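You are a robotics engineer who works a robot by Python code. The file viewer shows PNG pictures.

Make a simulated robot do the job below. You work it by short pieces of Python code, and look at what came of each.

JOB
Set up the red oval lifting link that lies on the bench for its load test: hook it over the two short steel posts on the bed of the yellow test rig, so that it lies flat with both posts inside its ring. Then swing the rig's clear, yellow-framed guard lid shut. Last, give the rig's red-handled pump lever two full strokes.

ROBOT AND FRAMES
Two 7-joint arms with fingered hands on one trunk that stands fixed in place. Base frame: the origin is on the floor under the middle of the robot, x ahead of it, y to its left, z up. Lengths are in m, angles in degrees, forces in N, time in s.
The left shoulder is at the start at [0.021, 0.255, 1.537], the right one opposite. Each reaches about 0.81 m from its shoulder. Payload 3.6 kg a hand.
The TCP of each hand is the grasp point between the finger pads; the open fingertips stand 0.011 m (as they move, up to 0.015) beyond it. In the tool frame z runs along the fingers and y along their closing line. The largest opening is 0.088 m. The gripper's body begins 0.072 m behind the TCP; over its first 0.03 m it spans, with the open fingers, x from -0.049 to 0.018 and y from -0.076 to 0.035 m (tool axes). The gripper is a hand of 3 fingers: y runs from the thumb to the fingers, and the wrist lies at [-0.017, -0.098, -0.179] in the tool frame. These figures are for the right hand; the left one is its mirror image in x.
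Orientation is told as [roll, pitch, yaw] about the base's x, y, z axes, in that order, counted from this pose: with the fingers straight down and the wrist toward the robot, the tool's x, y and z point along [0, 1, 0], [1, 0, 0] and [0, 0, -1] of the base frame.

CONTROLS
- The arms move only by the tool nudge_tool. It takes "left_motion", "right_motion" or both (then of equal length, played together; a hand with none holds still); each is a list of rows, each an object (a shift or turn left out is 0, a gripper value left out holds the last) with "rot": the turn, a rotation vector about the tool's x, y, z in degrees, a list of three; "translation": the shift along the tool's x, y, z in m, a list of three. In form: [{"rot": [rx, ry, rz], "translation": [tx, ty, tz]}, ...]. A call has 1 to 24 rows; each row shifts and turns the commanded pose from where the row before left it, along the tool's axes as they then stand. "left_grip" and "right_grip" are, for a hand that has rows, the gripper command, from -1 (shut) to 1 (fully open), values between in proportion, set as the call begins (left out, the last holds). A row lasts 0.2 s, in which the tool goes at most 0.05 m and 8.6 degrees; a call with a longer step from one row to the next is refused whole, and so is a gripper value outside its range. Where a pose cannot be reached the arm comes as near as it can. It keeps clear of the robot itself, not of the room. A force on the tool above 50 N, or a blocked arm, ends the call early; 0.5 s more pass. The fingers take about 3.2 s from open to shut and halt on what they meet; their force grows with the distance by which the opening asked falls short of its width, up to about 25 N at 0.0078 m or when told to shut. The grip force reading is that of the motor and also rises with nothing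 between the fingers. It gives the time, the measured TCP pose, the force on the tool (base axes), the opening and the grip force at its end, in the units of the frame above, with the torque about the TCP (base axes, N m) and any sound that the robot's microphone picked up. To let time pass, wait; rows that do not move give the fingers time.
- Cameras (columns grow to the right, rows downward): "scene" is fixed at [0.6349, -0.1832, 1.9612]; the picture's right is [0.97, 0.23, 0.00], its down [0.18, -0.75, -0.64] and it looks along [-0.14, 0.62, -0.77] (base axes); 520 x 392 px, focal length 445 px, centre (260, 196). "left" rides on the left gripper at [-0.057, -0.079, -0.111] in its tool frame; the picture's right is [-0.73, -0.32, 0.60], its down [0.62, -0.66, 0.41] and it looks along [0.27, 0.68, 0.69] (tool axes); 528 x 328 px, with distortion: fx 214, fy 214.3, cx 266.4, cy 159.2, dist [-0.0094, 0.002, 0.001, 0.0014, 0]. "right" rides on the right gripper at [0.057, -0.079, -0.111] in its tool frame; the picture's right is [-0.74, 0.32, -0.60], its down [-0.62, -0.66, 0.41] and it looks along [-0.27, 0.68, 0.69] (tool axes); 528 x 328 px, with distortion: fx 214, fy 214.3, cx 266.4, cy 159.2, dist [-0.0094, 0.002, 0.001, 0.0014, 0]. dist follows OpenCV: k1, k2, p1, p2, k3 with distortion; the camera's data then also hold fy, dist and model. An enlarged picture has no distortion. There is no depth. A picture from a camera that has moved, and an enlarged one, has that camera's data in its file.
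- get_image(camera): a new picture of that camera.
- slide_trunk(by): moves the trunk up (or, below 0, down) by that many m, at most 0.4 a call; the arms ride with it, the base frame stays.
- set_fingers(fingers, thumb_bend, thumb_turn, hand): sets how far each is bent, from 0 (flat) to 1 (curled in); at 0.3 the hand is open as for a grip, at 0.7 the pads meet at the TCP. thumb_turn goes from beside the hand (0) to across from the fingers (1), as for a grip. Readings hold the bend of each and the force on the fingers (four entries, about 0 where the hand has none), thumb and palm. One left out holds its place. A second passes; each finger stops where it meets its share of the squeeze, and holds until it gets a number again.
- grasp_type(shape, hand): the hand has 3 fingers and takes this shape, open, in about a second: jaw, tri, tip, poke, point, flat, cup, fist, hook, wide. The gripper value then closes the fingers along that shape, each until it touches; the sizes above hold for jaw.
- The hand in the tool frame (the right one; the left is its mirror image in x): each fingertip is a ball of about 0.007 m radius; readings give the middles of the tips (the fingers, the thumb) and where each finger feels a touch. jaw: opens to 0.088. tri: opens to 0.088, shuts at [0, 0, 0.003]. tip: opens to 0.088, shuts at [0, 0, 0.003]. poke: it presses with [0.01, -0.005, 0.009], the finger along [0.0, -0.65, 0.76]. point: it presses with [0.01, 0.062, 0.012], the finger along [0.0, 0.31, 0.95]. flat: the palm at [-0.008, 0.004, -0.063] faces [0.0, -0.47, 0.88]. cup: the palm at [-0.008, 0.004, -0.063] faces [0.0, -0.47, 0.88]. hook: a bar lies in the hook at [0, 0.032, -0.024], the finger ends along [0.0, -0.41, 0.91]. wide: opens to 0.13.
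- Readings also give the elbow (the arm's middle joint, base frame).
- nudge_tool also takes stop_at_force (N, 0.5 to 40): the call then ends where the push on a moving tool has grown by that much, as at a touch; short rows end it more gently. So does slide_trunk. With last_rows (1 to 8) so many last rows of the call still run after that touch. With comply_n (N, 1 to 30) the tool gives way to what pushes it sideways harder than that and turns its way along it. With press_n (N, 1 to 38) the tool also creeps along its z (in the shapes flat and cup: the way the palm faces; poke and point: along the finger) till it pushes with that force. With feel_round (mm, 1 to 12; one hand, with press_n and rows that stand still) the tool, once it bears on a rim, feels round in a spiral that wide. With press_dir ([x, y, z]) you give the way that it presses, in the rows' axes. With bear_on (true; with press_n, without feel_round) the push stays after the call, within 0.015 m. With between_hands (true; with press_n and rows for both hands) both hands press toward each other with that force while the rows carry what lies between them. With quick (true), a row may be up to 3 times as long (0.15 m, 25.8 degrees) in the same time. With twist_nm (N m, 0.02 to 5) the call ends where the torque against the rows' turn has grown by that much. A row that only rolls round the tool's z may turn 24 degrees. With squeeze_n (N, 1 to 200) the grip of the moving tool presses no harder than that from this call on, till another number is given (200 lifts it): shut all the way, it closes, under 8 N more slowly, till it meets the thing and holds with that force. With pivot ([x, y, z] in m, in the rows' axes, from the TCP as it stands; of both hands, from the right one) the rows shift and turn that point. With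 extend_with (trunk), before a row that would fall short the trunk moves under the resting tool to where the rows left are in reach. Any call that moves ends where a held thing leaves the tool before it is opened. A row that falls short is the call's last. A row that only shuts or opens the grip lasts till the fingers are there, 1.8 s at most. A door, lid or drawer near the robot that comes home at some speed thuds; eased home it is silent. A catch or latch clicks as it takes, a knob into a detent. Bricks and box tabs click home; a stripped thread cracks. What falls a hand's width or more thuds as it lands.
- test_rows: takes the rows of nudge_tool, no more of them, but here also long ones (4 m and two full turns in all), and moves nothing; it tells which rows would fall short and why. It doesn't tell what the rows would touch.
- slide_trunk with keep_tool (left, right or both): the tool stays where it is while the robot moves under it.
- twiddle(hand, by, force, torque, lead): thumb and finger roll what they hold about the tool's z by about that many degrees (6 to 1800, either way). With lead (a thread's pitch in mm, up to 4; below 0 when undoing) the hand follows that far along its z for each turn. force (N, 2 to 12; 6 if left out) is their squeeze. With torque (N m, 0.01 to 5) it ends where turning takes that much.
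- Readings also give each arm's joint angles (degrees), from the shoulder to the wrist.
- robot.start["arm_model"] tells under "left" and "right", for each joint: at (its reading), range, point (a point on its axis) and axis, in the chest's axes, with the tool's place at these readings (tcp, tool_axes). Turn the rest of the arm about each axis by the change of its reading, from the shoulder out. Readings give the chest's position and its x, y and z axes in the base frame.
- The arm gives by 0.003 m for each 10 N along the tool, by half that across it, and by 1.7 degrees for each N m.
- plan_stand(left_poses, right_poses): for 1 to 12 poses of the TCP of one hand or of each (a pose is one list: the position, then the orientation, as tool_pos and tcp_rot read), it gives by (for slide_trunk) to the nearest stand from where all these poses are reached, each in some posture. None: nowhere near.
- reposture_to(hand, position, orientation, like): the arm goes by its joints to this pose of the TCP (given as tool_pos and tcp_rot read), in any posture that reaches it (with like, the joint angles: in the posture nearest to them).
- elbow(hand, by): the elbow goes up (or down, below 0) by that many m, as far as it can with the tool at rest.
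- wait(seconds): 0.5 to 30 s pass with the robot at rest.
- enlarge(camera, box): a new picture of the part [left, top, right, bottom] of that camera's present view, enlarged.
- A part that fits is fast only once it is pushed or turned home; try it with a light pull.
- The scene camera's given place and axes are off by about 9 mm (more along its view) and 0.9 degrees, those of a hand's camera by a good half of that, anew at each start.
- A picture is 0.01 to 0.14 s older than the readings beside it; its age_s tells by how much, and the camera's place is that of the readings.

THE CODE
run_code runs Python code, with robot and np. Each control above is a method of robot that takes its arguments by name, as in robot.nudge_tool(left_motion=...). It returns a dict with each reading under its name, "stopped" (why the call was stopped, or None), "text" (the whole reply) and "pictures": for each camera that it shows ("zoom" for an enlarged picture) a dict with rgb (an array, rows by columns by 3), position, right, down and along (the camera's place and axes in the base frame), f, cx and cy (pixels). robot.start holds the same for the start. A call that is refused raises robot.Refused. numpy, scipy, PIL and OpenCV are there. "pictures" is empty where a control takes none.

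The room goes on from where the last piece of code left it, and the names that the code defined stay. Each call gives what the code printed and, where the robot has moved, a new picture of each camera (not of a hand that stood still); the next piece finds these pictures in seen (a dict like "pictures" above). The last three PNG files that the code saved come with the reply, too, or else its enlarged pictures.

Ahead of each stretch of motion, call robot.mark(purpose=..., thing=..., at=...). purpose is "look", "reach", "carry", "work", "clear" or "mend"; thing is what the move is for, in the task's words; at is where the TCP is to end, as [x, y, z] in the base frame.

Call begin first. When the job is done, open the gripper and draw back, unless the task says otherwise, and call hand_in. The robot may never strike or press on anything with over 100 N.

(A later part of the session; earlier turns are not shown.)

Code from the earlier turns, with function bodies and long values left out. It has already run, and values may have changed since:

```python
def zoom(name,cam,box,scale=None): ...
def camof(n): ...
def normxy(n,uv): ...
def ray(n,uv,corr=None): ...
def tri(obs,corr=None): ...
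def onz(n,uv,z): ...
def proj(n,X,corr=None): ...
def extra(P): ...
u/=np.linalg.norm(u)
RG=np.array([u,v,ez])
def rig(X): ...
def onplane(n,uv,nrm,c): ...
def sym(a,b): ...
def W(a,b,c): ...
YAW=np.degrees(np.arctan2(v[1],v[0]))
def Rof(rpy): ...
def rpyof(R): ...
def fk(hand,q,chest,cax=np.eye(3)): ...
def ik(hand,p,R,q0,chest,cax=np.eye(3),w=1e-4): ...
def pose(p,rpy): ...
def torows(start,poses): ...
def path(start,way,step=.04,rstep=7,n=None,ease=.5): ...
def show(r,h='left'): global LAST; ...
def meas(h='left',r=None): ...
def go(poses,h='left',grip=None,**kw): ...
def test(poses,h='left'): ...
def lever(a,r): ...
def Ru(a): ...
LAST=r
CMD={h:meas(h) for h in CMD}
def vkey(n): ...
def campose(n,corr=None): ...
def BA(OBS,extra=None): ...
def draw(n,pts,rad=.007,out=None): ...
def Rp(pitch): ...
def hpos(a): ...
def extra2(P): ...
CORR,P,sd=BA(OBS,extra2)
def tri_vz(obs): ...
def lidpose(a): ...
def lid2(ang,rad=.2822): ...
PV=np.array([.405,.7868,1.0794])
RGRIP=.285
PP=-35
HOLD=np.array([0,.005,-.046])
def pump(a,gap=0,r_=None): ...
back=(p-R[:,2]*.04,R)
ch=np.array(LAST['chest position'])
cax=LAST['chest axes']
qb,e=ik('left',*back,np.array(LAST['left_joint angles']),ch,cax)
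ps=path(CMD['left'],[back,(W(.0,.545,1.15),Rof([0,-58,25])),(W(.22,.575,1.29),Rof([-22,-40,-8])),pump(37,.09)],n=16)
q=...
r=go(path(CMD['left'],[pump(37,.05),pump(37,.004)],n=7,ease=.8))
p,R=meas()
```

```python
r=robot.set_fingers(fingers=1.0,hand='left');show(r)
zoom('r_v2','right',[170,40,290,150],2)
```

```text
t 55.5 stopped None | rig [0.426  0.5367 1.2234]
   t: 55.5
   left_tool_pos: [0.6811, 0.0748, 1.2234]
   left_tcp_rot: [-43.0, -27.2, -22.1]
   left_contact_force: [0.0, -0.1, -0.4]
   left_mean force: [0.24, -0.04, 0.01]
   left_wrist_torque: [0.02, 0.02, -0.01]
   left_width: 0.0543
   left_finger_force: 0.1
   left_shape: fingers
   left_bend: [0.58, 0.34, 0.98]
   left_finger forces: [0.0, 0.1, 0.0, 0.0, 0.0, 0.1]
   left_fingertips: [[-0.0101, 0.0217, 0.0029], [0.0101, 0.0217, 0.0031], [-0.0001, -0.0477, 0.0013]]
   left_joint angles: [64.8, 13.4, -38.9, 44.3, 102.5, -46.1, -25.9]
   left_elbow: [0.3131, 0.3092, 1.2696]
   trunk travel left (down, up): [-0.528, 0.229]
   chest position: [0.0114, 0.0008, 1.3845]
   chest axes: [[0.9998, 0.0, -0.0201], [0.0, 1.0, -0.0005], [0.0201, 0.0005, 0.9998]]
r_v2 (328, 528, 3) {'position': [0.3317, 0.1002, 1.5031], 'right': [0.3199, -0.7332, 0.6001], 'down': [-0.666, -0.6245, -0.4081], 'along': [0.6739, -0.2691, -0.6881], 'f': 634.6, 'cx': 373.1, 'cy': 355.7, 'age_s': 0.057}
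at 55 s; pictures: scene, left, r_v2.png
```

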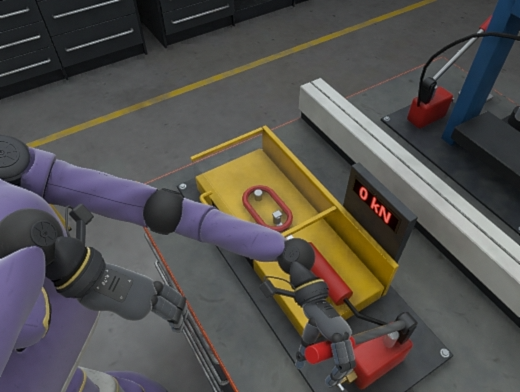

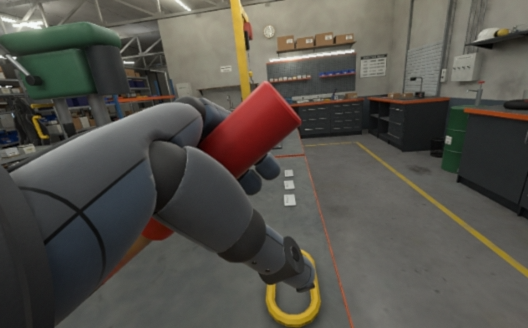

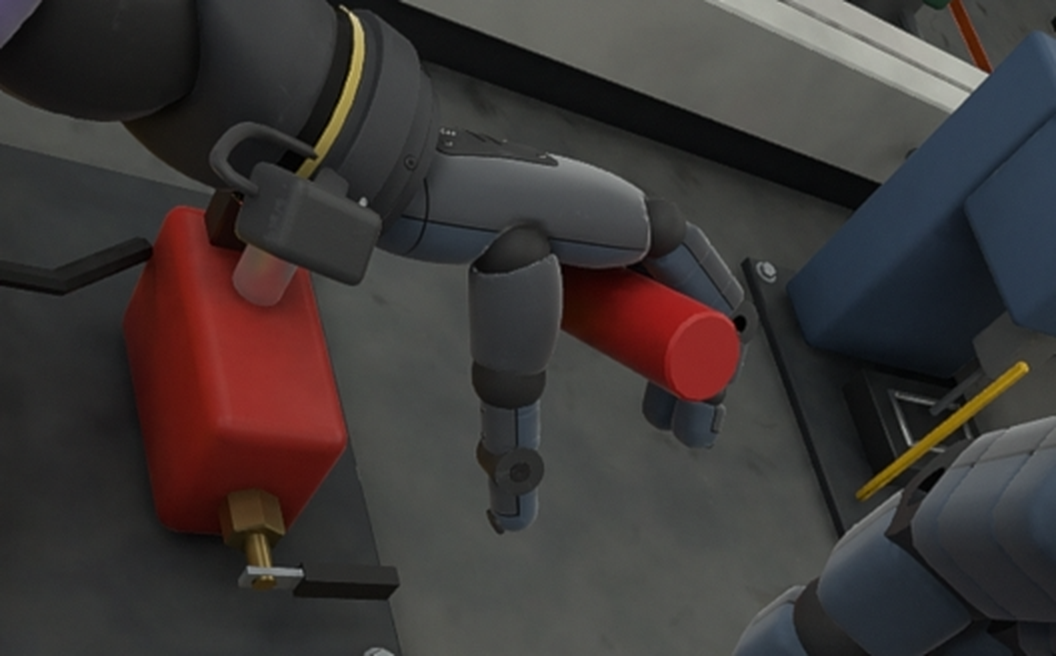

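```python
r=robot.wait(seconds=2.0);show(r)
zoom('r_v2','right',[170,40,290,150],2)
```

```text
t 57.5 stopped None | rig [0.4299 0.5349 1.2226]
   t: 57.5
   left_tool_pos: [0.6826, 0.0708, 1.2226]
   left_tcp_rot: [-42.5, -27.0, -22.9]
   left_contact_force: [10.0, -4.7, -0.2]
   left_mean force: [3.55, -1.44, 0.67]
   left_wrist_torque: [0.18, 0.35, -0.32]
   left_width: 0.0281
   left_finger_force: 4.8
   left_shape: fingers
   left_bend: [0.89, 0.34, 0.98]
   left_finger forces: [5.4, 5.2, 0.1, 0.1, 0.1, 0.0]
   left_fingertips: [[-0.0106, -0.0145, -0.0212], [0.0098, -0.0141, -0.0213], [-0.0001, -0.0477, 0.0013]]
   left_touch: [[-0.0104, 0.0181, -0.0471], [0.0095, 0.0179, -0.0471], -]
   left_joint angles: [65.3, 13.1, -39.1, 43.5, 102.4, -46.7, -26.2]
   left_elbow: [0.3147, 0.3073, 1.2719]
   trunk travel left (down, up): [-0.528, 0.229]
   chest position: [0.0141, -0.0007, 1.3856]
   chest axes: [[0.9998, -0.0002, -0.0217], [0.0002, 1.0, 0.0004], [0.0217, -0.0004, 0.9998]]
r_v2 (328, 528, 3) {'position': [0.3334, 0.1005, 1.5035], 'right': [0.3195, -0.7352, 0.5979], 'down': [-0.6669, -0.6226, -0.4093], 'along': [0.6731, -0.268, -0.6892], 'f': 634.6, 'cx': 373.1, 'cy': 355.7, 'age_s': 0.027}
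at 57 s; pictures: scene, left, r_v2.png
```

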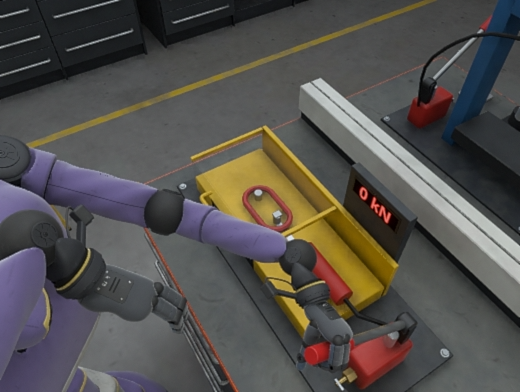

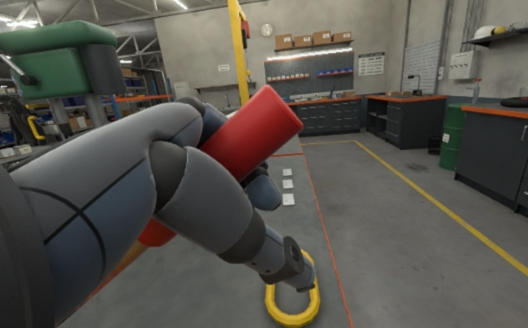

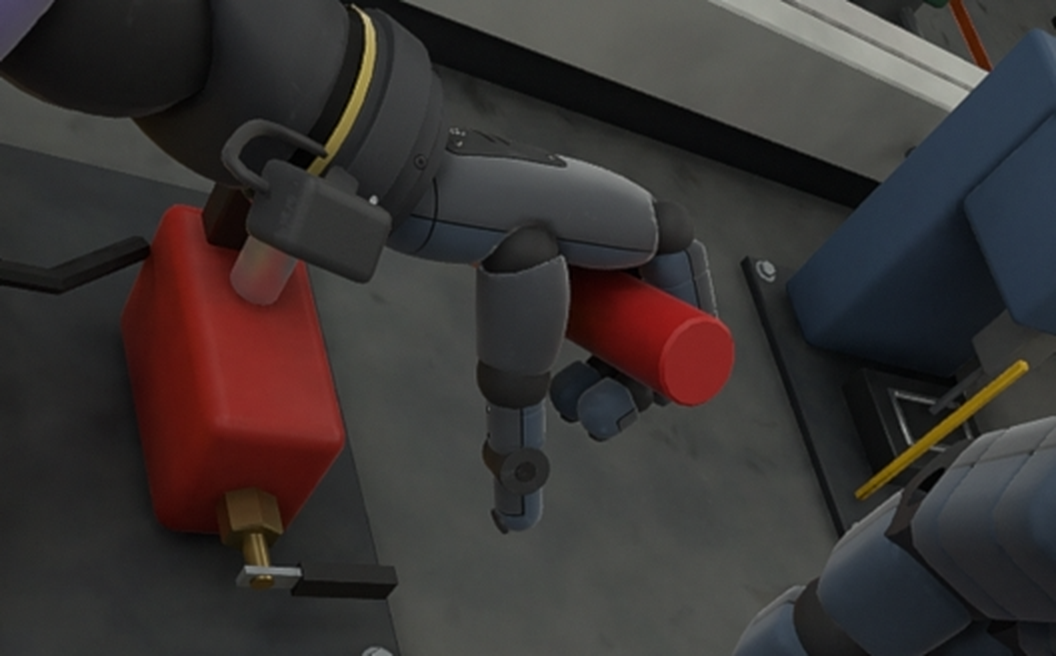

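```python
r=robot.set_fingers(fingers=.87,hand='left');show(r)
HOLD=np.array([0,.0018,-.0445])
robot.mark(purpose='work',thing='red-handled pump lever',at=pump(0)[0].tolist())
test([pump(a) for a in(36,30,20,10,0,-8,0,10,20,30,40)])
def lev():
    p,R=meas();h=rig(p+R@HOLD);a=np.arctan2(h[2]-PV[2],PV[1]-h[1]);F=rig(np.array(LAST['left_contact_force']))
    print('hand angle',np.degrees(a).round(1),'F side,radial,up',np.array([F[0],-F[1]*np.cos(a)+F[2]*np.sin(a),F[1]*np.sin(a)+F[2]*np.cos(a)]).round(1))
r=go([pump(a) for a in(36.3,35,33,30.5,28,25.5,23.5,22)]);lev()
zoom('r_v2','right',[160,40,290,190],2)
```

```text
t 58.8 stopped None | rig [0.4298 0.5349 1.2226]
   t: 58.8
   left_tool_pos: [0.6825, 0.0708, 1.2226]
   left_tcp_rot: [-42.7, -27.0, -22.8]
   left_contact_force: [9.8, -5.1, -0.9]
   left_mean force: [8.77, -4.44, 0.75]
   left_wrist_torque: [0.22, 0.39, -0.33]
   left_width: 0.0277
   left_finger_force: 5.6
   left_shape: fingers
   left_bend: [0.89, 0.34, 0.98]
   left_finger forces: [5.6, 5.5, 0.1, 0.0, 0.0, 0.1]
   left_fingertips: [[-0.0106, -0.0145, -0.0212], [0.0098, -0.0141, -0.0213], [-0.0001, -0.0477, 0.0013]]
   left_touch: [[-0.0103, 0.0182, -0.0461], [0.0105, 0.0176, -0.0466], -]
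   left_joint angles: [65.3, 13.0, -39.1, 43.5, 102.5, -46.8, -26.2]
   left_elbow: [0.3147, 0.3073, 1.2719]
   trunk travel left (down, up): [-0.528, 0.229]
   chest position: [0.014, -0.0007, 1.3856]
   chest axes: [[0.9998, -0.0001, -0.0217], [0.0001, 1.0, 0.0004], [0.0217, -0.0004, 0.9998]]
every row is in reach
left fingertips at the last pose, as now bent (base frame): [[0.67, 0.093, 1.248], [0.681, 0.104, 1.235], [0.648, 0.091, 1.212]]
t 60.9 stopped None | rig [0.4296 0.5084 1.1533]
   t: 60.9
   left_tool_pos: [0.6635, 0.0523, 1.1533]
   left_tcp_rot: [-26.7, -32.1, -30.4]
   left_contact_force: [3.7, -0.8, 1.0]
   left_wrist_torque: [0.08, 0.21, -0.09]
   left_width: 0.0296
   left_finger_force: 2.8
   left_shape: fingers
   left_bend: [0.84, 0.34, 0.98]
   left_finger forces: [2.5, 2.1, 0.1, 0.1, 0.0, 0.0]
   left_fingertips: [[-0.0103, -0.0091, -0.0153], [0.0099, -0.0091, -0.015], [-0.0001, -0.0477, 0.0013]]
   left_touch: [[-0.0106, 0.019, -0.0494], [0.0109, 0.0186, -0.049], -]
   left_joint angles: [57.2, 14.7, -44.7, 53.6, 96.5, -35.3, -33.1]
   left_elbow: [0.2931, 0.3134, 1.2359]
   left joints allow a turn about the tool's z of: [20.0, 0.0]
   trunk travel left (down, up): [-0.528, 0.229]
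   chest position: [0.0111, 0.001, 1.3847]
   chest axes: [[0.9998, 0.0001, -0.0202], [-0.0001, 1.0, -0.0003], [0.0202, 0.0003, 0.9998]]
err [ 0.0005 -0.0002  0.0019]
hand angle 22.3 F side,radial,up [ 3.2 -1.5  1.7]
r_v2 (328, 528, 3) {'position': [0.3317, 0.1011, 1.5046], 'right': [0.3196, -0.7342, 0.599], 'down': [-0.6663, -0.6236, -0.4089], 'along': [0.6738, -0.2685, -0.6885], 'f': 465.9, 'cx': 355.1, 'cy': 261.2, 'age_s': 0.034}
at 61 s; pictures: scene, left, r_v2.png
```

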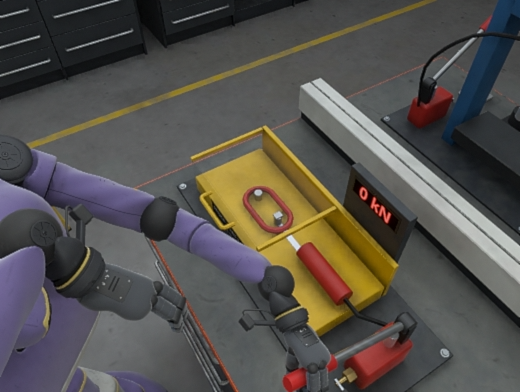

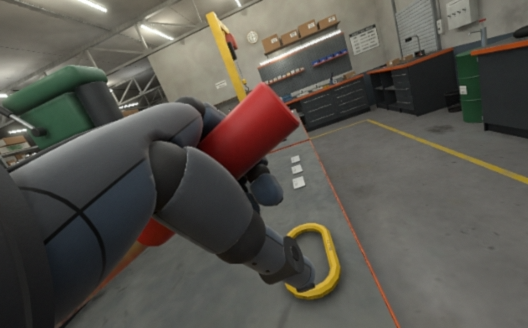

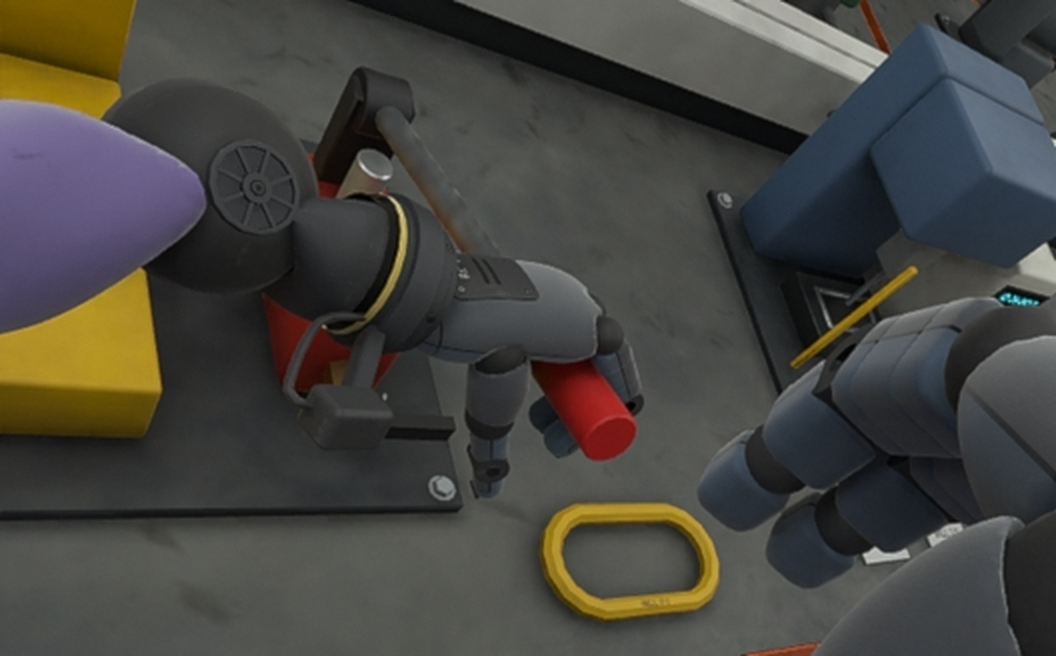

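```python
r=go([pump(a) for a in np.arange(20,-9,-2.)],stop_at_force=12);lev()
zoom('r_v2','right',[160,40,290,190],2)
zoom('s_v2','scene',[220,150,440,392],2)
```

```text
t 67.3 stopped stopped in row 15 (left hand): the force on the tool changed by as much as was asked; the commanded pose now lies on the row's line, as far along as the tool got | rig [0.4333 0.5077 1.023 ]
   t: 67.3
   left_tool_pos: [0.6657, 0.0492, 1.023]
   left_tcp_rot: [7.4, -34.8, -49.5]
   left_contact_force: [-0.3, -0.4, 5.2]
   left_wrist_torque: [0.07, 0.11, 0.02]
   left_width: 0.0298
   left_finger_force: 2.4
   left_shape: fingers
   left_bend: [0.86, 0.35, 0.98]
   left_finger forces: [0.6, 0.1, 0.0, 0.0, 0.0, 4.0]
   left_fingertips: [[-0.0097, -0.0101, -0.0176], [0.0104, -0.0099, -0.018], [-0.0001, -0.0477, 0.0013]]
   left_touch: [[-0.0099, 0.0186, -0.0548], -, -]
   left_joint angles: [47.8, 4.6, -36.9, 40.5, 96.7, -24.7, -79.6]
   left_elbow: [0.2707, 0.2625, 1.1882]
   left joints allow a turn about the tool's z of: [10.0, -10.0]
   trunk travel left (down, up): [-0.528, 0.229]
   chest position: [0.0101, 0.0004, 1.385]
   chest axes: [[0.9998, 0.0002, -0.0194], [-0.0002, 1.0, -0.0003], [0.0194, 0.0003, 0.9998]]
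   heard: thud
   stopped in row 15 (left hand): the force on the tool changed by as much as was asked; the commanded pose now lies on the row's line, as far along as the tool got
err [ 0.0043 -0.0021  0.0204]
hand angle -3.9 F side,radial,up [0.1 0.1 5.2]
r_v2 (328, 528, 3) {'position': [0.3321, 0.101, 1.5044], 'right': [0.3198, -0.7344, 0.5987], 'down': [-0.6667, -0.6233, -0.4086], 'along': [0.6732, -0.2684, -0.689], 'f': 465.9, 'cx': 355.1, 'cy': 261.2, 'age_s': 0.051}
s_v2 (392, 520, 3) {'position': [0.6349, -0.1832, 1.9612], 'right': [0.9739, 0.2268, 0.0], 'down': [0.1751, -0.7519, -0.6356], 'along': [-0.1441, 0.6191, -0.772], 'f': 721.4, 'cx': 146.6, 'cy': 74.5, 'age_s': 0.057}
at 67 s; pictures: scene, left, r_v2.png, s_v2.png
```

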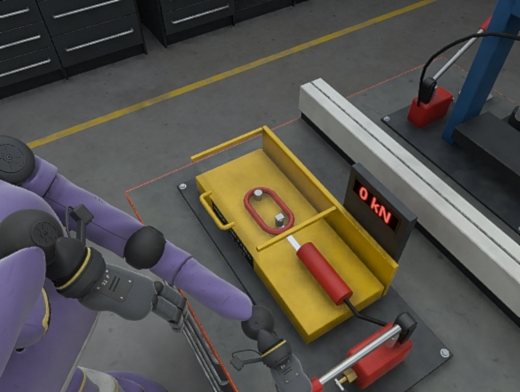

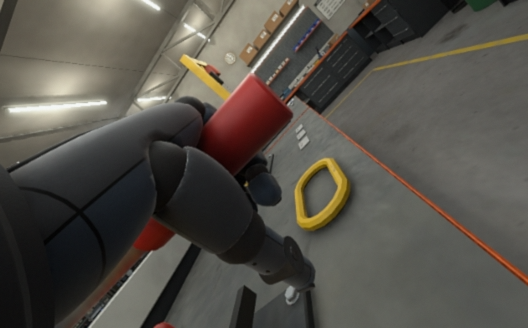

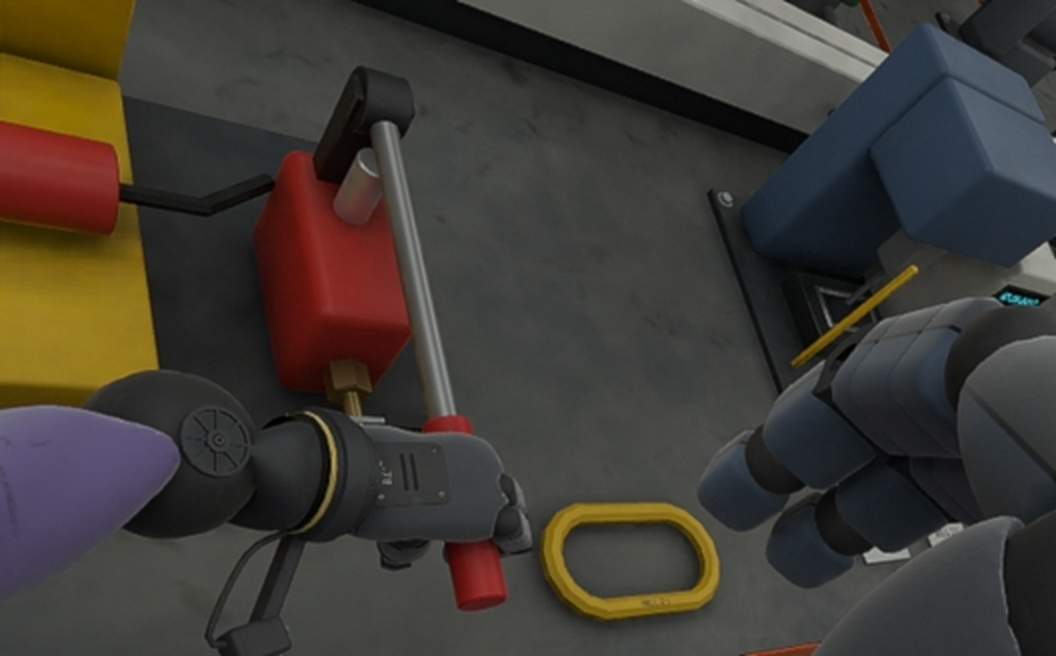

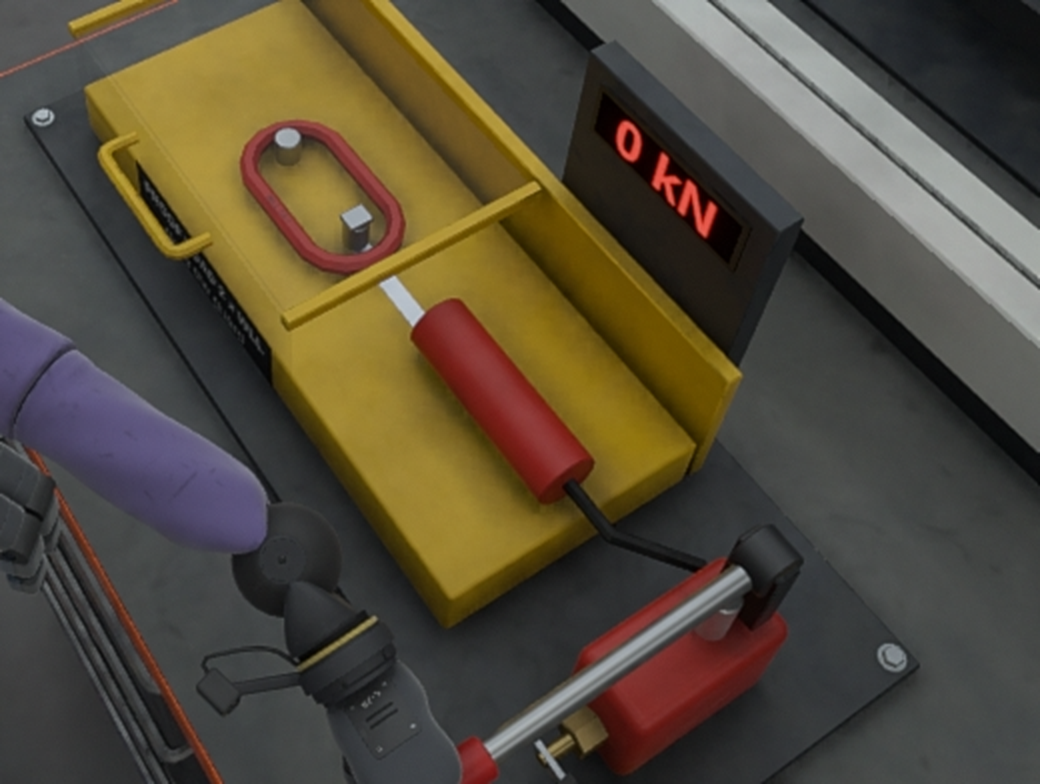

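```python
def levang(n,uv):
    h=rig(onplane(n,uv,u,PV[0]));return np.degrees(np.arctan2(h[2]-PV[2],PV[1]-h[1])),np.hypot(h[2]-PV[2],PV[1]-h[1])
print('bottom',levang('s_v2',(495,750)))
p,R=meas();print(R.T@(lever(-3,RGRIP)-p))
HOLD=np.array([0,-.0002,-.046])
robot.mark(purpose='work',thing='red-handled pump lever',at=pump(37)[0].tolist())
r=go([pump(a) for a in(-2,1.5,6,11,16,21,26,30,33,35)]);lev()
zoom('r_v2','right',[160,40,290,190],2)
zoom('s_v2','scene',[280,290,430,392],2)
```

```text
bottom (np.float64(-3.105892826894539), np.float64(0.2194331455079371))
[-0.0011  0.0008 -0.0505]
t 69.7 stopped None | rig [0.4324 0.5314 1.2122]
   t: 69.7
   left_tool_pos: [0.6819, 0.0665, 1.2122]
   left_tcp_rot: [-40.2, -27.8, -23.9]
   left_contact_force: [5.7, -5.4, 2.8]
   left_wrist_torque: [0.28, 0.21, -0.23]
   left_width: 0.0267
   left_finger_force: 3.3
   left_shape: fingers
   left_bend: [0.89, 0.3, 0.98]
   left_finger forces: [4.0, 3.4, 0.0, 0.0, 0.1, 0.3]
   left_fingertips: [[-0.0106, -0.0151, -0.0225], [0.0099, -0.015, -0.0211], [-0.0001, -0.0477, 0.0013]]
   left_touch: [[-0.0096, 0.0164, -0.0498], [0.0105, 0.0168, -0.05], -]
   left_joint angles: [64.4, 12.0, -38.4, 43.1, 100.8, -45.9, -28.3]
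   left_elbow: [0.3135, 0.2994, 1.2689]
   left joints allow a turn about the tool's z of: [10.0, -100.0]
   trunk travel left (down, up): [-0.528, 0.229]
   chest position: [0.0106, -0.0005, 1.3866]
   chest axes: [[0.9998, 0.0, -0.0205], [0.0, 1.0, 0.0005], [0.0205, -0.0005, 0.9998]]
err [ 0.0009 -0.0004  0.0001]
hand angle 35.0 F side,radial,up [7.8 1.4 2.4]
r_v2 (328, 528, 3) {'position': [0.3323, 0.1007, 1.5049], 'right': [0.3211, -0.735, 0.5971], 'down': [-0.6668, -0.6233, -0.4085], 'along': [0.6725, -0.2669, -0.6903], 'f': 465.9, 'cx': 355.1, 'cy': 261.2, 'age_s': 0.056}
s_v2 (392, 520, 3) {'position': [0.6349, -0.1832, 1.9612], 'right': [0.9739, 0.2268, 0.0], 'down': [0.1751, -0.7519, -0.6356], 'along': [-0.1441, 0.6191, -0.772], 'f': 1544.0, 'cx': -69.3, 'cy': -287.5, 'age_s': 0.061}
at 70 s; pictures: scene, left, r_v2.png, s_v2.png
```

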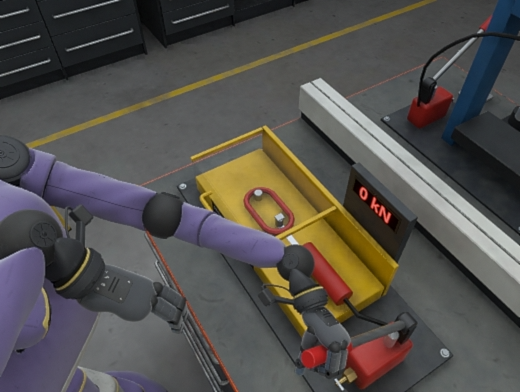

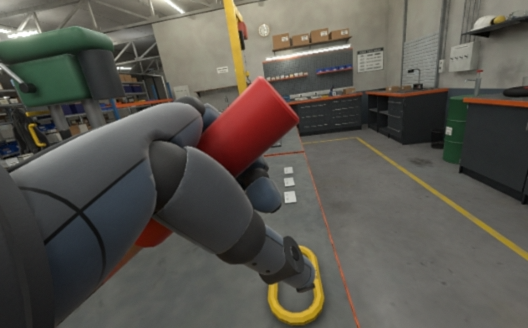

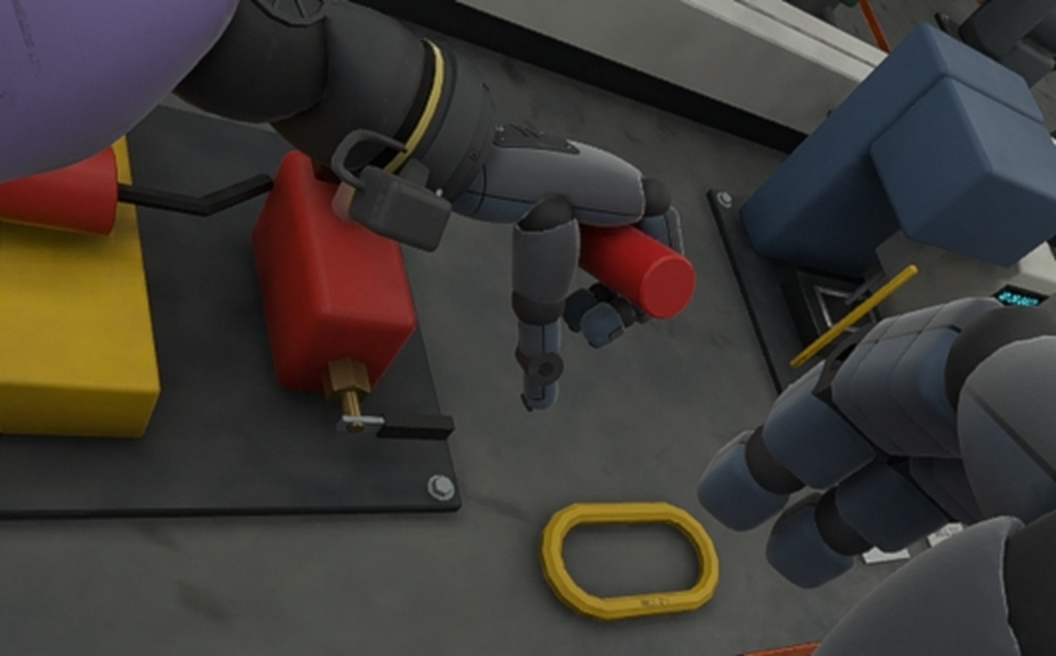

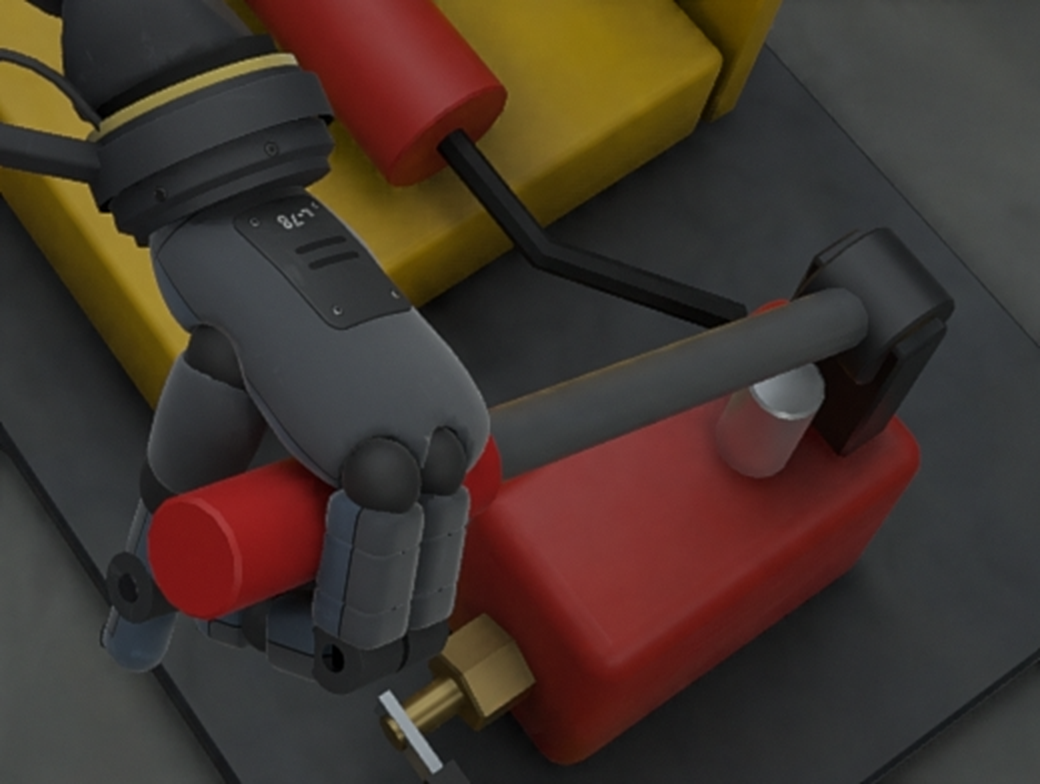

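```python
print(levang('s_v2',(195,555)),levang('s_pump',(160,510)))
r=go([pump(a) for a in(36.5,37.7,38.3)]);lev()
zoom('s_v2','scene',[290,290,430,392],2)
draw('s_v2',[P['leverEnd']],.014)
```

```text
(np.float64(34.63161068410769), np.float64(0.33064655119371755)) (np.float64(36.401923764697784), np.float64(0.33068767199756127))
t 70.7 stopped stopped in row 3 (left hand): the held thing left the tool; the commanded pose is now the measured one | rig [0.4313 0.54   1.2248]
   t: 70.7
   left_tool_pos: [0.6872, 0.0734, 1.2248]
   left_tcp_rot: [-43.8, -26.8, -21.9]
   left_contact_force: [-0.3, -1.0, -1.5]
   left_wrist_torque: [0.0, -0.01, 0.0]
   left_width: 0.0284
   left_finger_force: 0.4
   left_shape: fingers
   left_bend: [0.87, 0.3, 0.98]
   left_finger forces: [0.7, 0.4, 0.1, 0.0, 0.0, 0.0]
   left_fingertips: [[-0.0104, -0.0118, -0.0186], [0.0105, -0.0117, -0.0185], [-0.0001, -0.0477, 0.0013]]
   left_touch: [[-0.01, 0.0035, -0.0308], -, -]
   left_joint angles: [66.3, 11.3, -36.8, 39.5, 102.4, -48.0, -28.1]
   left_elbow: [0.3158, 0.3009, 1.2785]
   left joints allow a turn about the tool's z of: [10.0, -90.0]
   trunk travel left (down, up): [-0.527, 0.23]
   chest position: [0.0115, 0.0006, 1.3854]
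   chest axes: [[0.9998, 0.0002, -0.0201], [-0.0002, 1.0, -0.0004], [0.0201, 0.0004, 0.9998]]
   stopped in row 3 (left hand): the held thing left the tool; the commanded pose is now the measured one
err [-0.0003  0.0002 -0.0018]
hand angle 38.0 F side,radial,up [ 0.5 -0.2 -1.7]
s_v2 (392, 520, 3) {'position': [0.6349, -0.1832, 1.9612], 'right': [0.9739, 0.2268, 0.0], 'down': [0.1751, -0.7519, -0.6356], 'along': [-0.1441, 0.6191, -0.772], 'f': 1654.2, 'cx': -111.4, 'cy': -336.0, 'age_s': 0.09}
at 71 s; pictures: scene, left, s_v2.png
```

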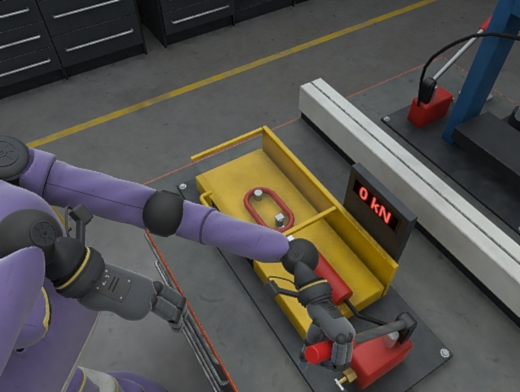

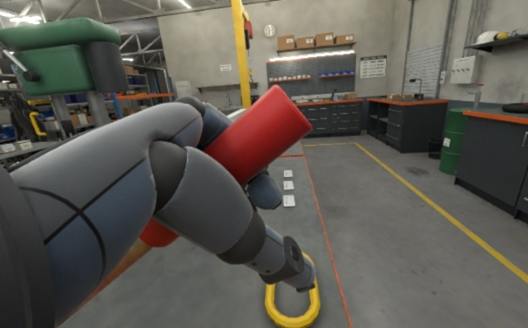

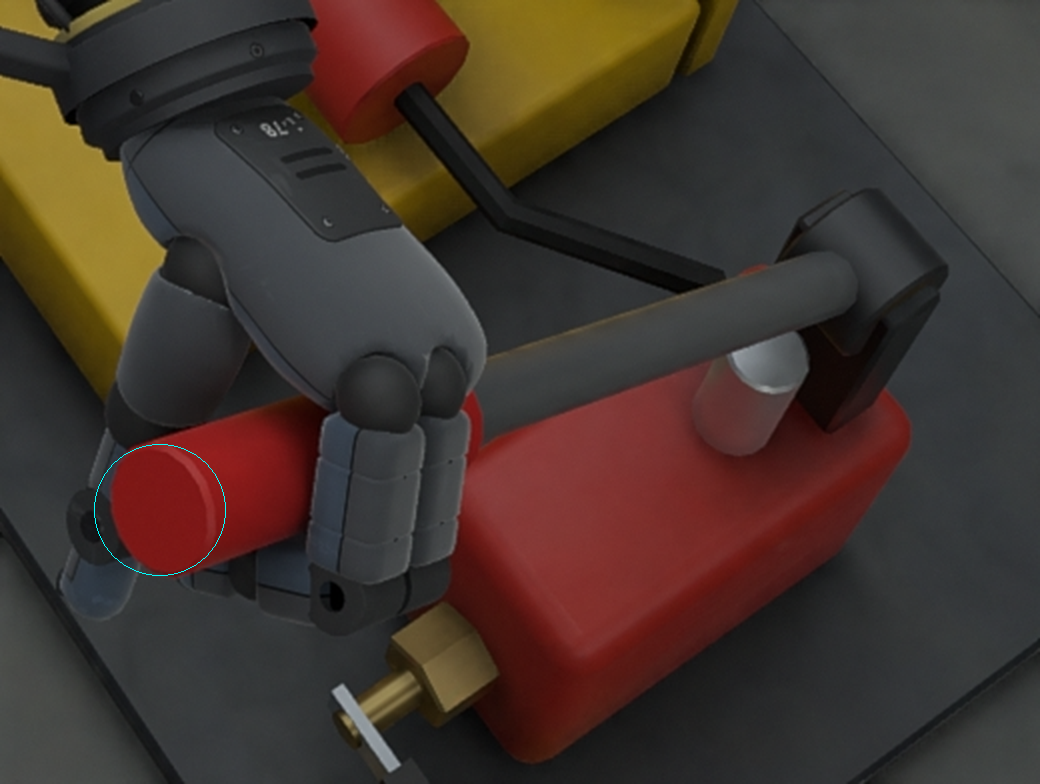

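```python
robot.mark(purpose='work',thing='red-handled pump lever',at=pump(-4)[0].tolist())
r=go([pump(a) for a in(36.5,34,30,25.5,21,16.5,12,8,4.5,1.5,-.5)]);lev()
if not r['stopped']:
    r=go([pump(a) for a in np.arange(-1.3,-8.5,-.7)],stop_at_force=10);lev()
zoom('s_v2','scene',[220,150,440,392],2)
```

```text
t 73.4 stopped None | rig [0.4317 0.5014 1.0427]
   t: 73.4
   left_tool_pos: [0.6601, 0.0459, 1.0427]
   left_tcp_rot: [0.1, -34.8, -45.5]
   left_contact_force: [3.0, -1.8, 4.7]
   left_wrist_torque: [0.07, 0.24, -0.01]
   left_width: 0.028
   left_finger_force: 2.9
   left_shape: fingers
   left_bend: [0.86, 0.3, 0.98]
   left_finger forces: [2.7, 2.0, 0.0, 0.0, 0.1, 0.3]
   left_fingertips: [[-0.0103, -0.012, -0.0182], [0.0099, -0.012, -0.0179], [-0.0001, -0.0477, 0.0013]]
   left_touch: [[-0.0098, 0.0178, -0.0525], [0.0092, 0.0175, -0.052], -]
   left_joint angles: [47.8, 7.0, -38.3, 45.9, 91.4, -26.7, -65.5]
   left_elbow: [0.2717, 0.275, 1.1915]
   left joints allow a turn about the tool's z of: [20.0, 0.0]
   trunk travel left (down, up): [-0.527, 0.23]
   chest position: [0.0113, 0.0002, 1.3855]
   chest axes: [[0.9998, 0.0001, -0.0199], [-0.0001, 1.0, -0.0002], [0.0199, 0.0002, 0.9998]]
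err [ 0.0002 -0.0007  0.0034]
hand angle 0.2 F side,radial,up [ 3.4 -0.9  4.7]
t 75.8 stopped stopped in row 9 (left hand): the force on the tool changed by as much as was asked; the commanded pose now lies on the row's line, as far along as the tool got | rig [0.4339 0.5072 1.0251]
   t: 75.8
   left_tool_pos: [0.6657, 0.0484, 1.0251]
   left_tcp_rot: [7.2, -34.7, -49.3]
   left_contact_force: [-0.2, -1.5, 4.4]
   left_wrist_torque: [0.09, 0.12, 0.09]
   left_width: 0.0266
   left_finger_force: 2.6
   left_shape: fingers
   left_bend: [0.87, 0.3, 0.98]
   left_finger forces: [0.7, 0.1, 0.0, 0.1, 0.0, 3.9]
   left_fingertips: [[-0.0101, -0.0134, -0.0193], [0.0103, -0.0138, -0.0188], [-0.0001, -0.0477, 0.0013]]
   left_touch: [[-0.01, 0.0168, -0.0538], -, -]
   left_joint angles: [47.6, 3.7, -34.1, 39.8, 94.3, -25.8, -79.7]
   left_elbow: [0.2689, 0.2586, 1.1881]
   left joints allow a turn about the tool's z of: [10.0, -10.0]
   trunk travel left (down, up): [-0.528, 0.23]
   chest position: [0.0107, -0.0004, 1.3846]
   chest axes: [[0.9998, 0.0001, -0.0193], [-0.0001, 1.0, -0.0001], [0.0193, 0.0001, 0.9998]]
   heard: thud
   stopped in row 9 (left hand): the force on the tool changed by as much as was asked; the commanded pose now lies on the row's line, as far along as the tool got
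err [ 0.0024 -0.003   0.024 ]
hand angle -3.4 F side,radial,up [0.9 0.9 4.5]
s_v2 (392, 520, 3) {'position': [0.6349, -0.1832, 1.9612], 'right': [0.9739, 0.2268, 0.0], 'down': [0.1751, -0.7519, -0.6356], 'along': [-0.1441, 0.6191, -0.772], 'f': 721.4, 'cx': 146.6, 'cy': 74.5, 'age_s': 0.057}
at 76 s; pictures: scene, left, s_v2.png
```

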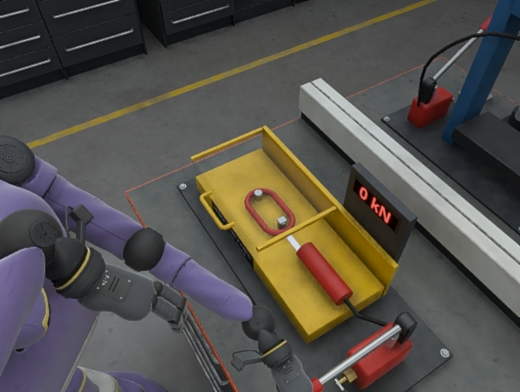

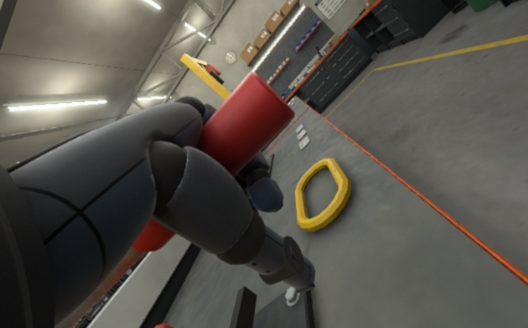

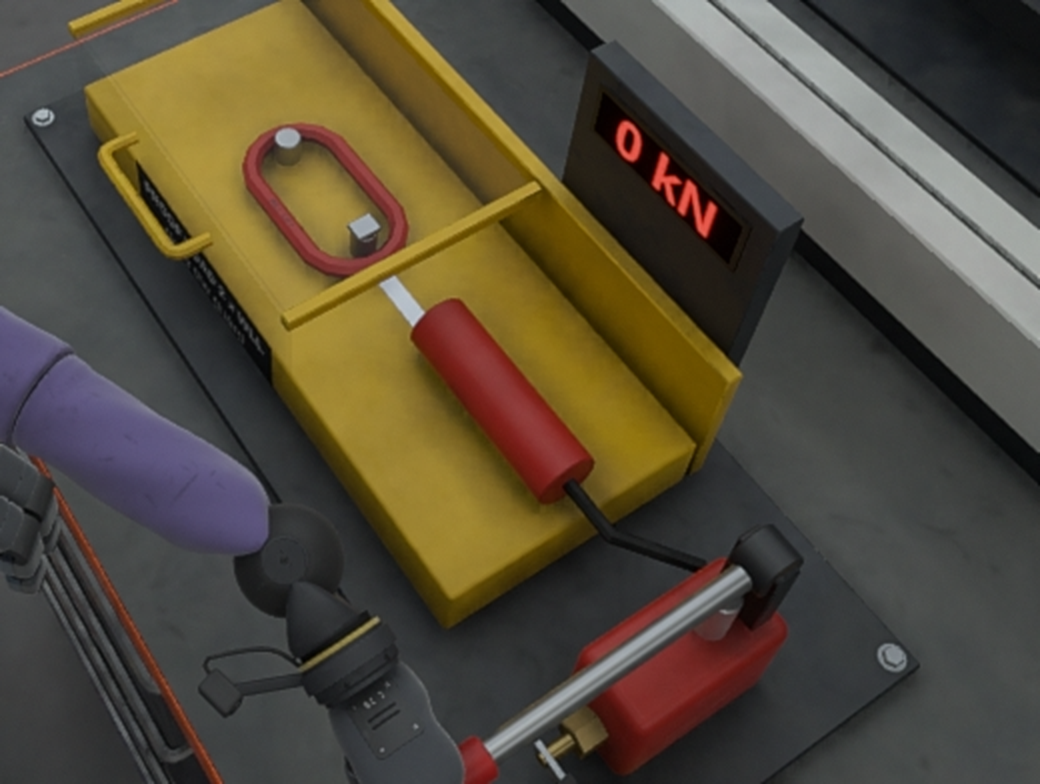

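```python
robot.mark(purpose='work',thing='red-handled pump lever',at=pump(37.7)[0].tolist())
r=go([pump(a) for a in(-2,1.5,6,11,16,21,26,30,33,35.3,36.8,37.7)]);lev()
robot.mark(purpose='clear',thing='red-handled pump lever',at=meas()[0].tolist())
p,R=meas();h=rig(p+R@HOLD)
if np.degrees(np.arctan2(h[2]-PV[2],PV[1]-h[1]))>36:
    r=go([CMD['left']]*4,grip=.2)
zoom('r_v2','right',[160,40,290,190],2)
```

```text
t 77.0 stopped stopped in row 2 (left hand): the held thing left the tool; the commanded pose is now the measured one | rig [0.4342 0.5029 1.0457]
   t: 77.0
   left_tool_pos: [0.6629, 0.0452, 1.0457]
   left_tcp_rot: [-0.1, -34.9, -45.0]
   left_contact_force: [1.6, -1.6, 4.6]
   left_wrist_torque: [0.14, 0.17, -0.03]
   left_width: 0.0262
   left_finger_force: 2.8
   left_shape: fingers
   left_bend: [0.88, 0.3, 0.98]
   left_finger forces: [1.4, 0.8, 0.0, 0.1, 0.0, 3.3]
   left_fingertips: [[-0.0102, -0.0148, -0.0188], [0.0103, -0.0152, -0.0195], [-0.0001, -0.0477, 0.0013]]
   left_touch: [[-0.01, 0.0166, -0.0521], [0.0091, 0.0164, -0.0525], -]
   left_joint angles: [48.3, 6.0, -36.9, 44.4, 91.3, -27.2, -66.6]
   left_elbow: [0.2731, 0.2718, 1.191]
   left joints allow a turn about the tool's z of: [20.0, 0.0]
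   trunk travel left (down, up): [-0.528, 0.23]
   chest position: [0.0109, -0.0003, 1.3847]
   chest axes: [[0.9998, 0.0001, -0.0195], [-0.0001, 1.0, -0.0002], [0.0195, 0.0002, 0.9998]]
   stopped in row 2 (left hand): the held thing left the tool; the commanded pose is now the measured one
err [ 0.0027 -0.0354 -0.1783]
hand angle 0.8 F side,radial,up [2.3 0.1 4.6]
r_v2 (328, 528, 3) {'position': [0.3316, 0.1013, 1.505], 'right': [0.3185, -0.7336, 0.6003], 'down': [-0.6656, -0.624, -0.4095], 'along': [0.675, -0.2691, -0.6869], 'f': 465.9, 'cx': 355.1, 'cy': 261.2, 'age_s': 0.051}
at 77 s; pictures: scene, left, r_v2.png
```

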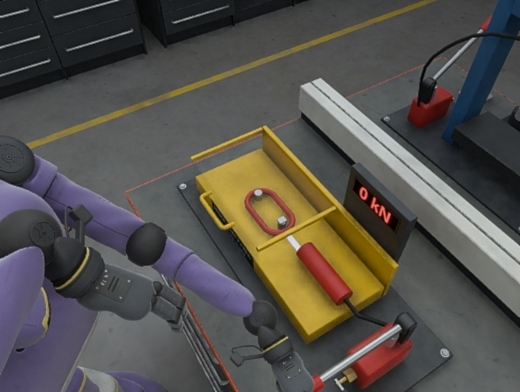

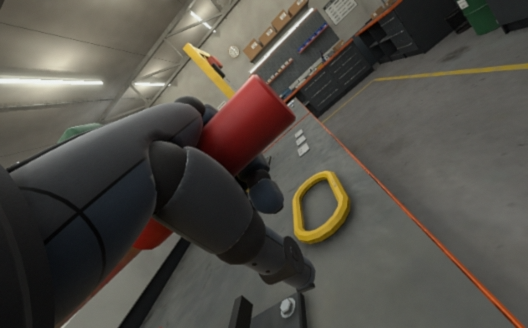

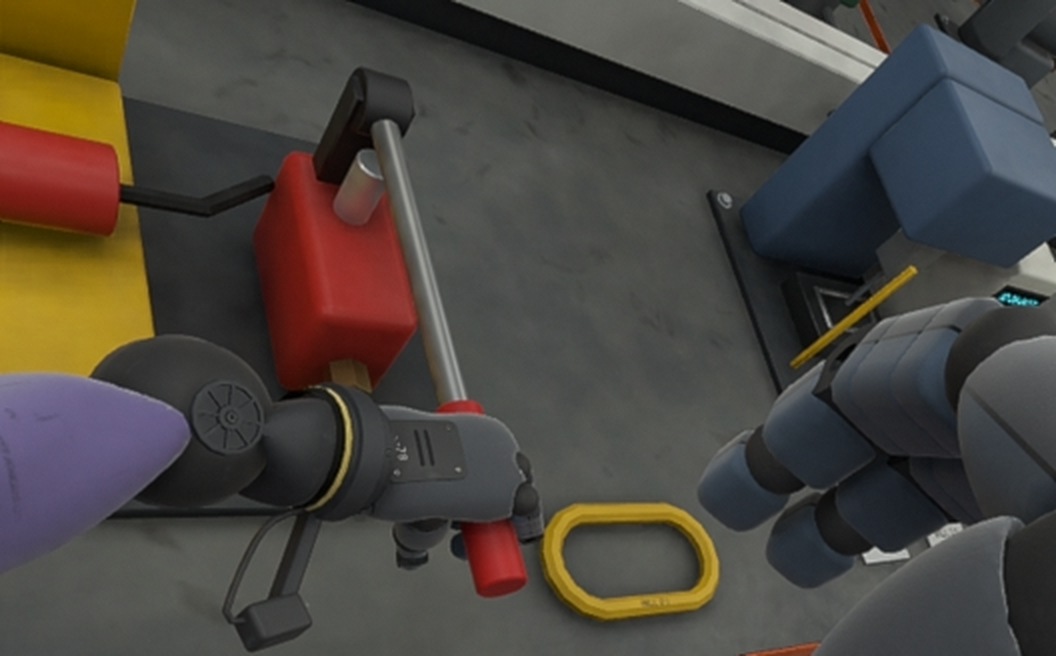

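```python
HOLD=np.array([0,.002,-.046])
robot.mark(purpose='work',thing='red-handled pump lever',at=pump(37.3)[0].tolist())
r=go([pump(a) for a in(3,7,11.5,16,20.5,25,29,32,34.3,35.8,36.8,37.5)],grip=.25);lev()
zoom('r_v2','right',[160,40,290,190],2)
```

```text
t 79.8 stopped None | rig [0.4304 0.5387 1.2174]
   t: 79.8
   left_tool_pos: [0.6856, 0.0731, 1.2174]
   left_tcp_rot: [-43.1, -27.0, -22.2]
   left_contact_force: [-1.0, 0.3, 1.5]
   left_wrist_torque: [0.03, -0.06, 0.04]
   left_width: 0.0795
   left_finger_force: 0.0
   left_shape: wide
   left_bend: [0.33, 0.34, 0.97]
   left_finger forces: [0.1, 0.0, 0.0, 0.0, 0.0, 2.0]
   left_fingertips: [[-0.0097, 0.0484, 0.0031], [0.0098, 0.0481, 0.0039], [-0.0004, -0.0487, 0.0013]]
   left_joint angles: [64.5, 9.8, -31.5, 39.9, 96.8, -49.3, -28.5]
   left_elbow: [0.3152, 0.2919, 1.2689]
   left joints allow a turn about the tool's z of: [10.0, -100.0]
   trunk travel left (down, up): [-0.528, 0.23]
   chest position: [0.01, -0.0011, 1.3853]
   chest axes: [[0.9998, 0.0, -0.0198], [0.0, 1.0, -0.0007], [0.0198, 0.0007, 0.9998]]
err [ 0.0006  0.0016 -0.0047]
hand angle 36.9 F side,radial,up [-0.9  1.3  0.9]
r_v2 (328, 528, 3) {'position': [0.3323, 0.102, 1.5047], 'right': [0.3186, -0.7335, 0.6004], 'down': [-0.6662, -0.6238, -0.4087], 'along': [0.6744, -0.2698, -0.6873], 'f': 465.9, 'cx': 355.1, 'cy': 261.2, 'age_s': 0.039}
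at 80 s; pictures: scene, left, r_v2.png
```

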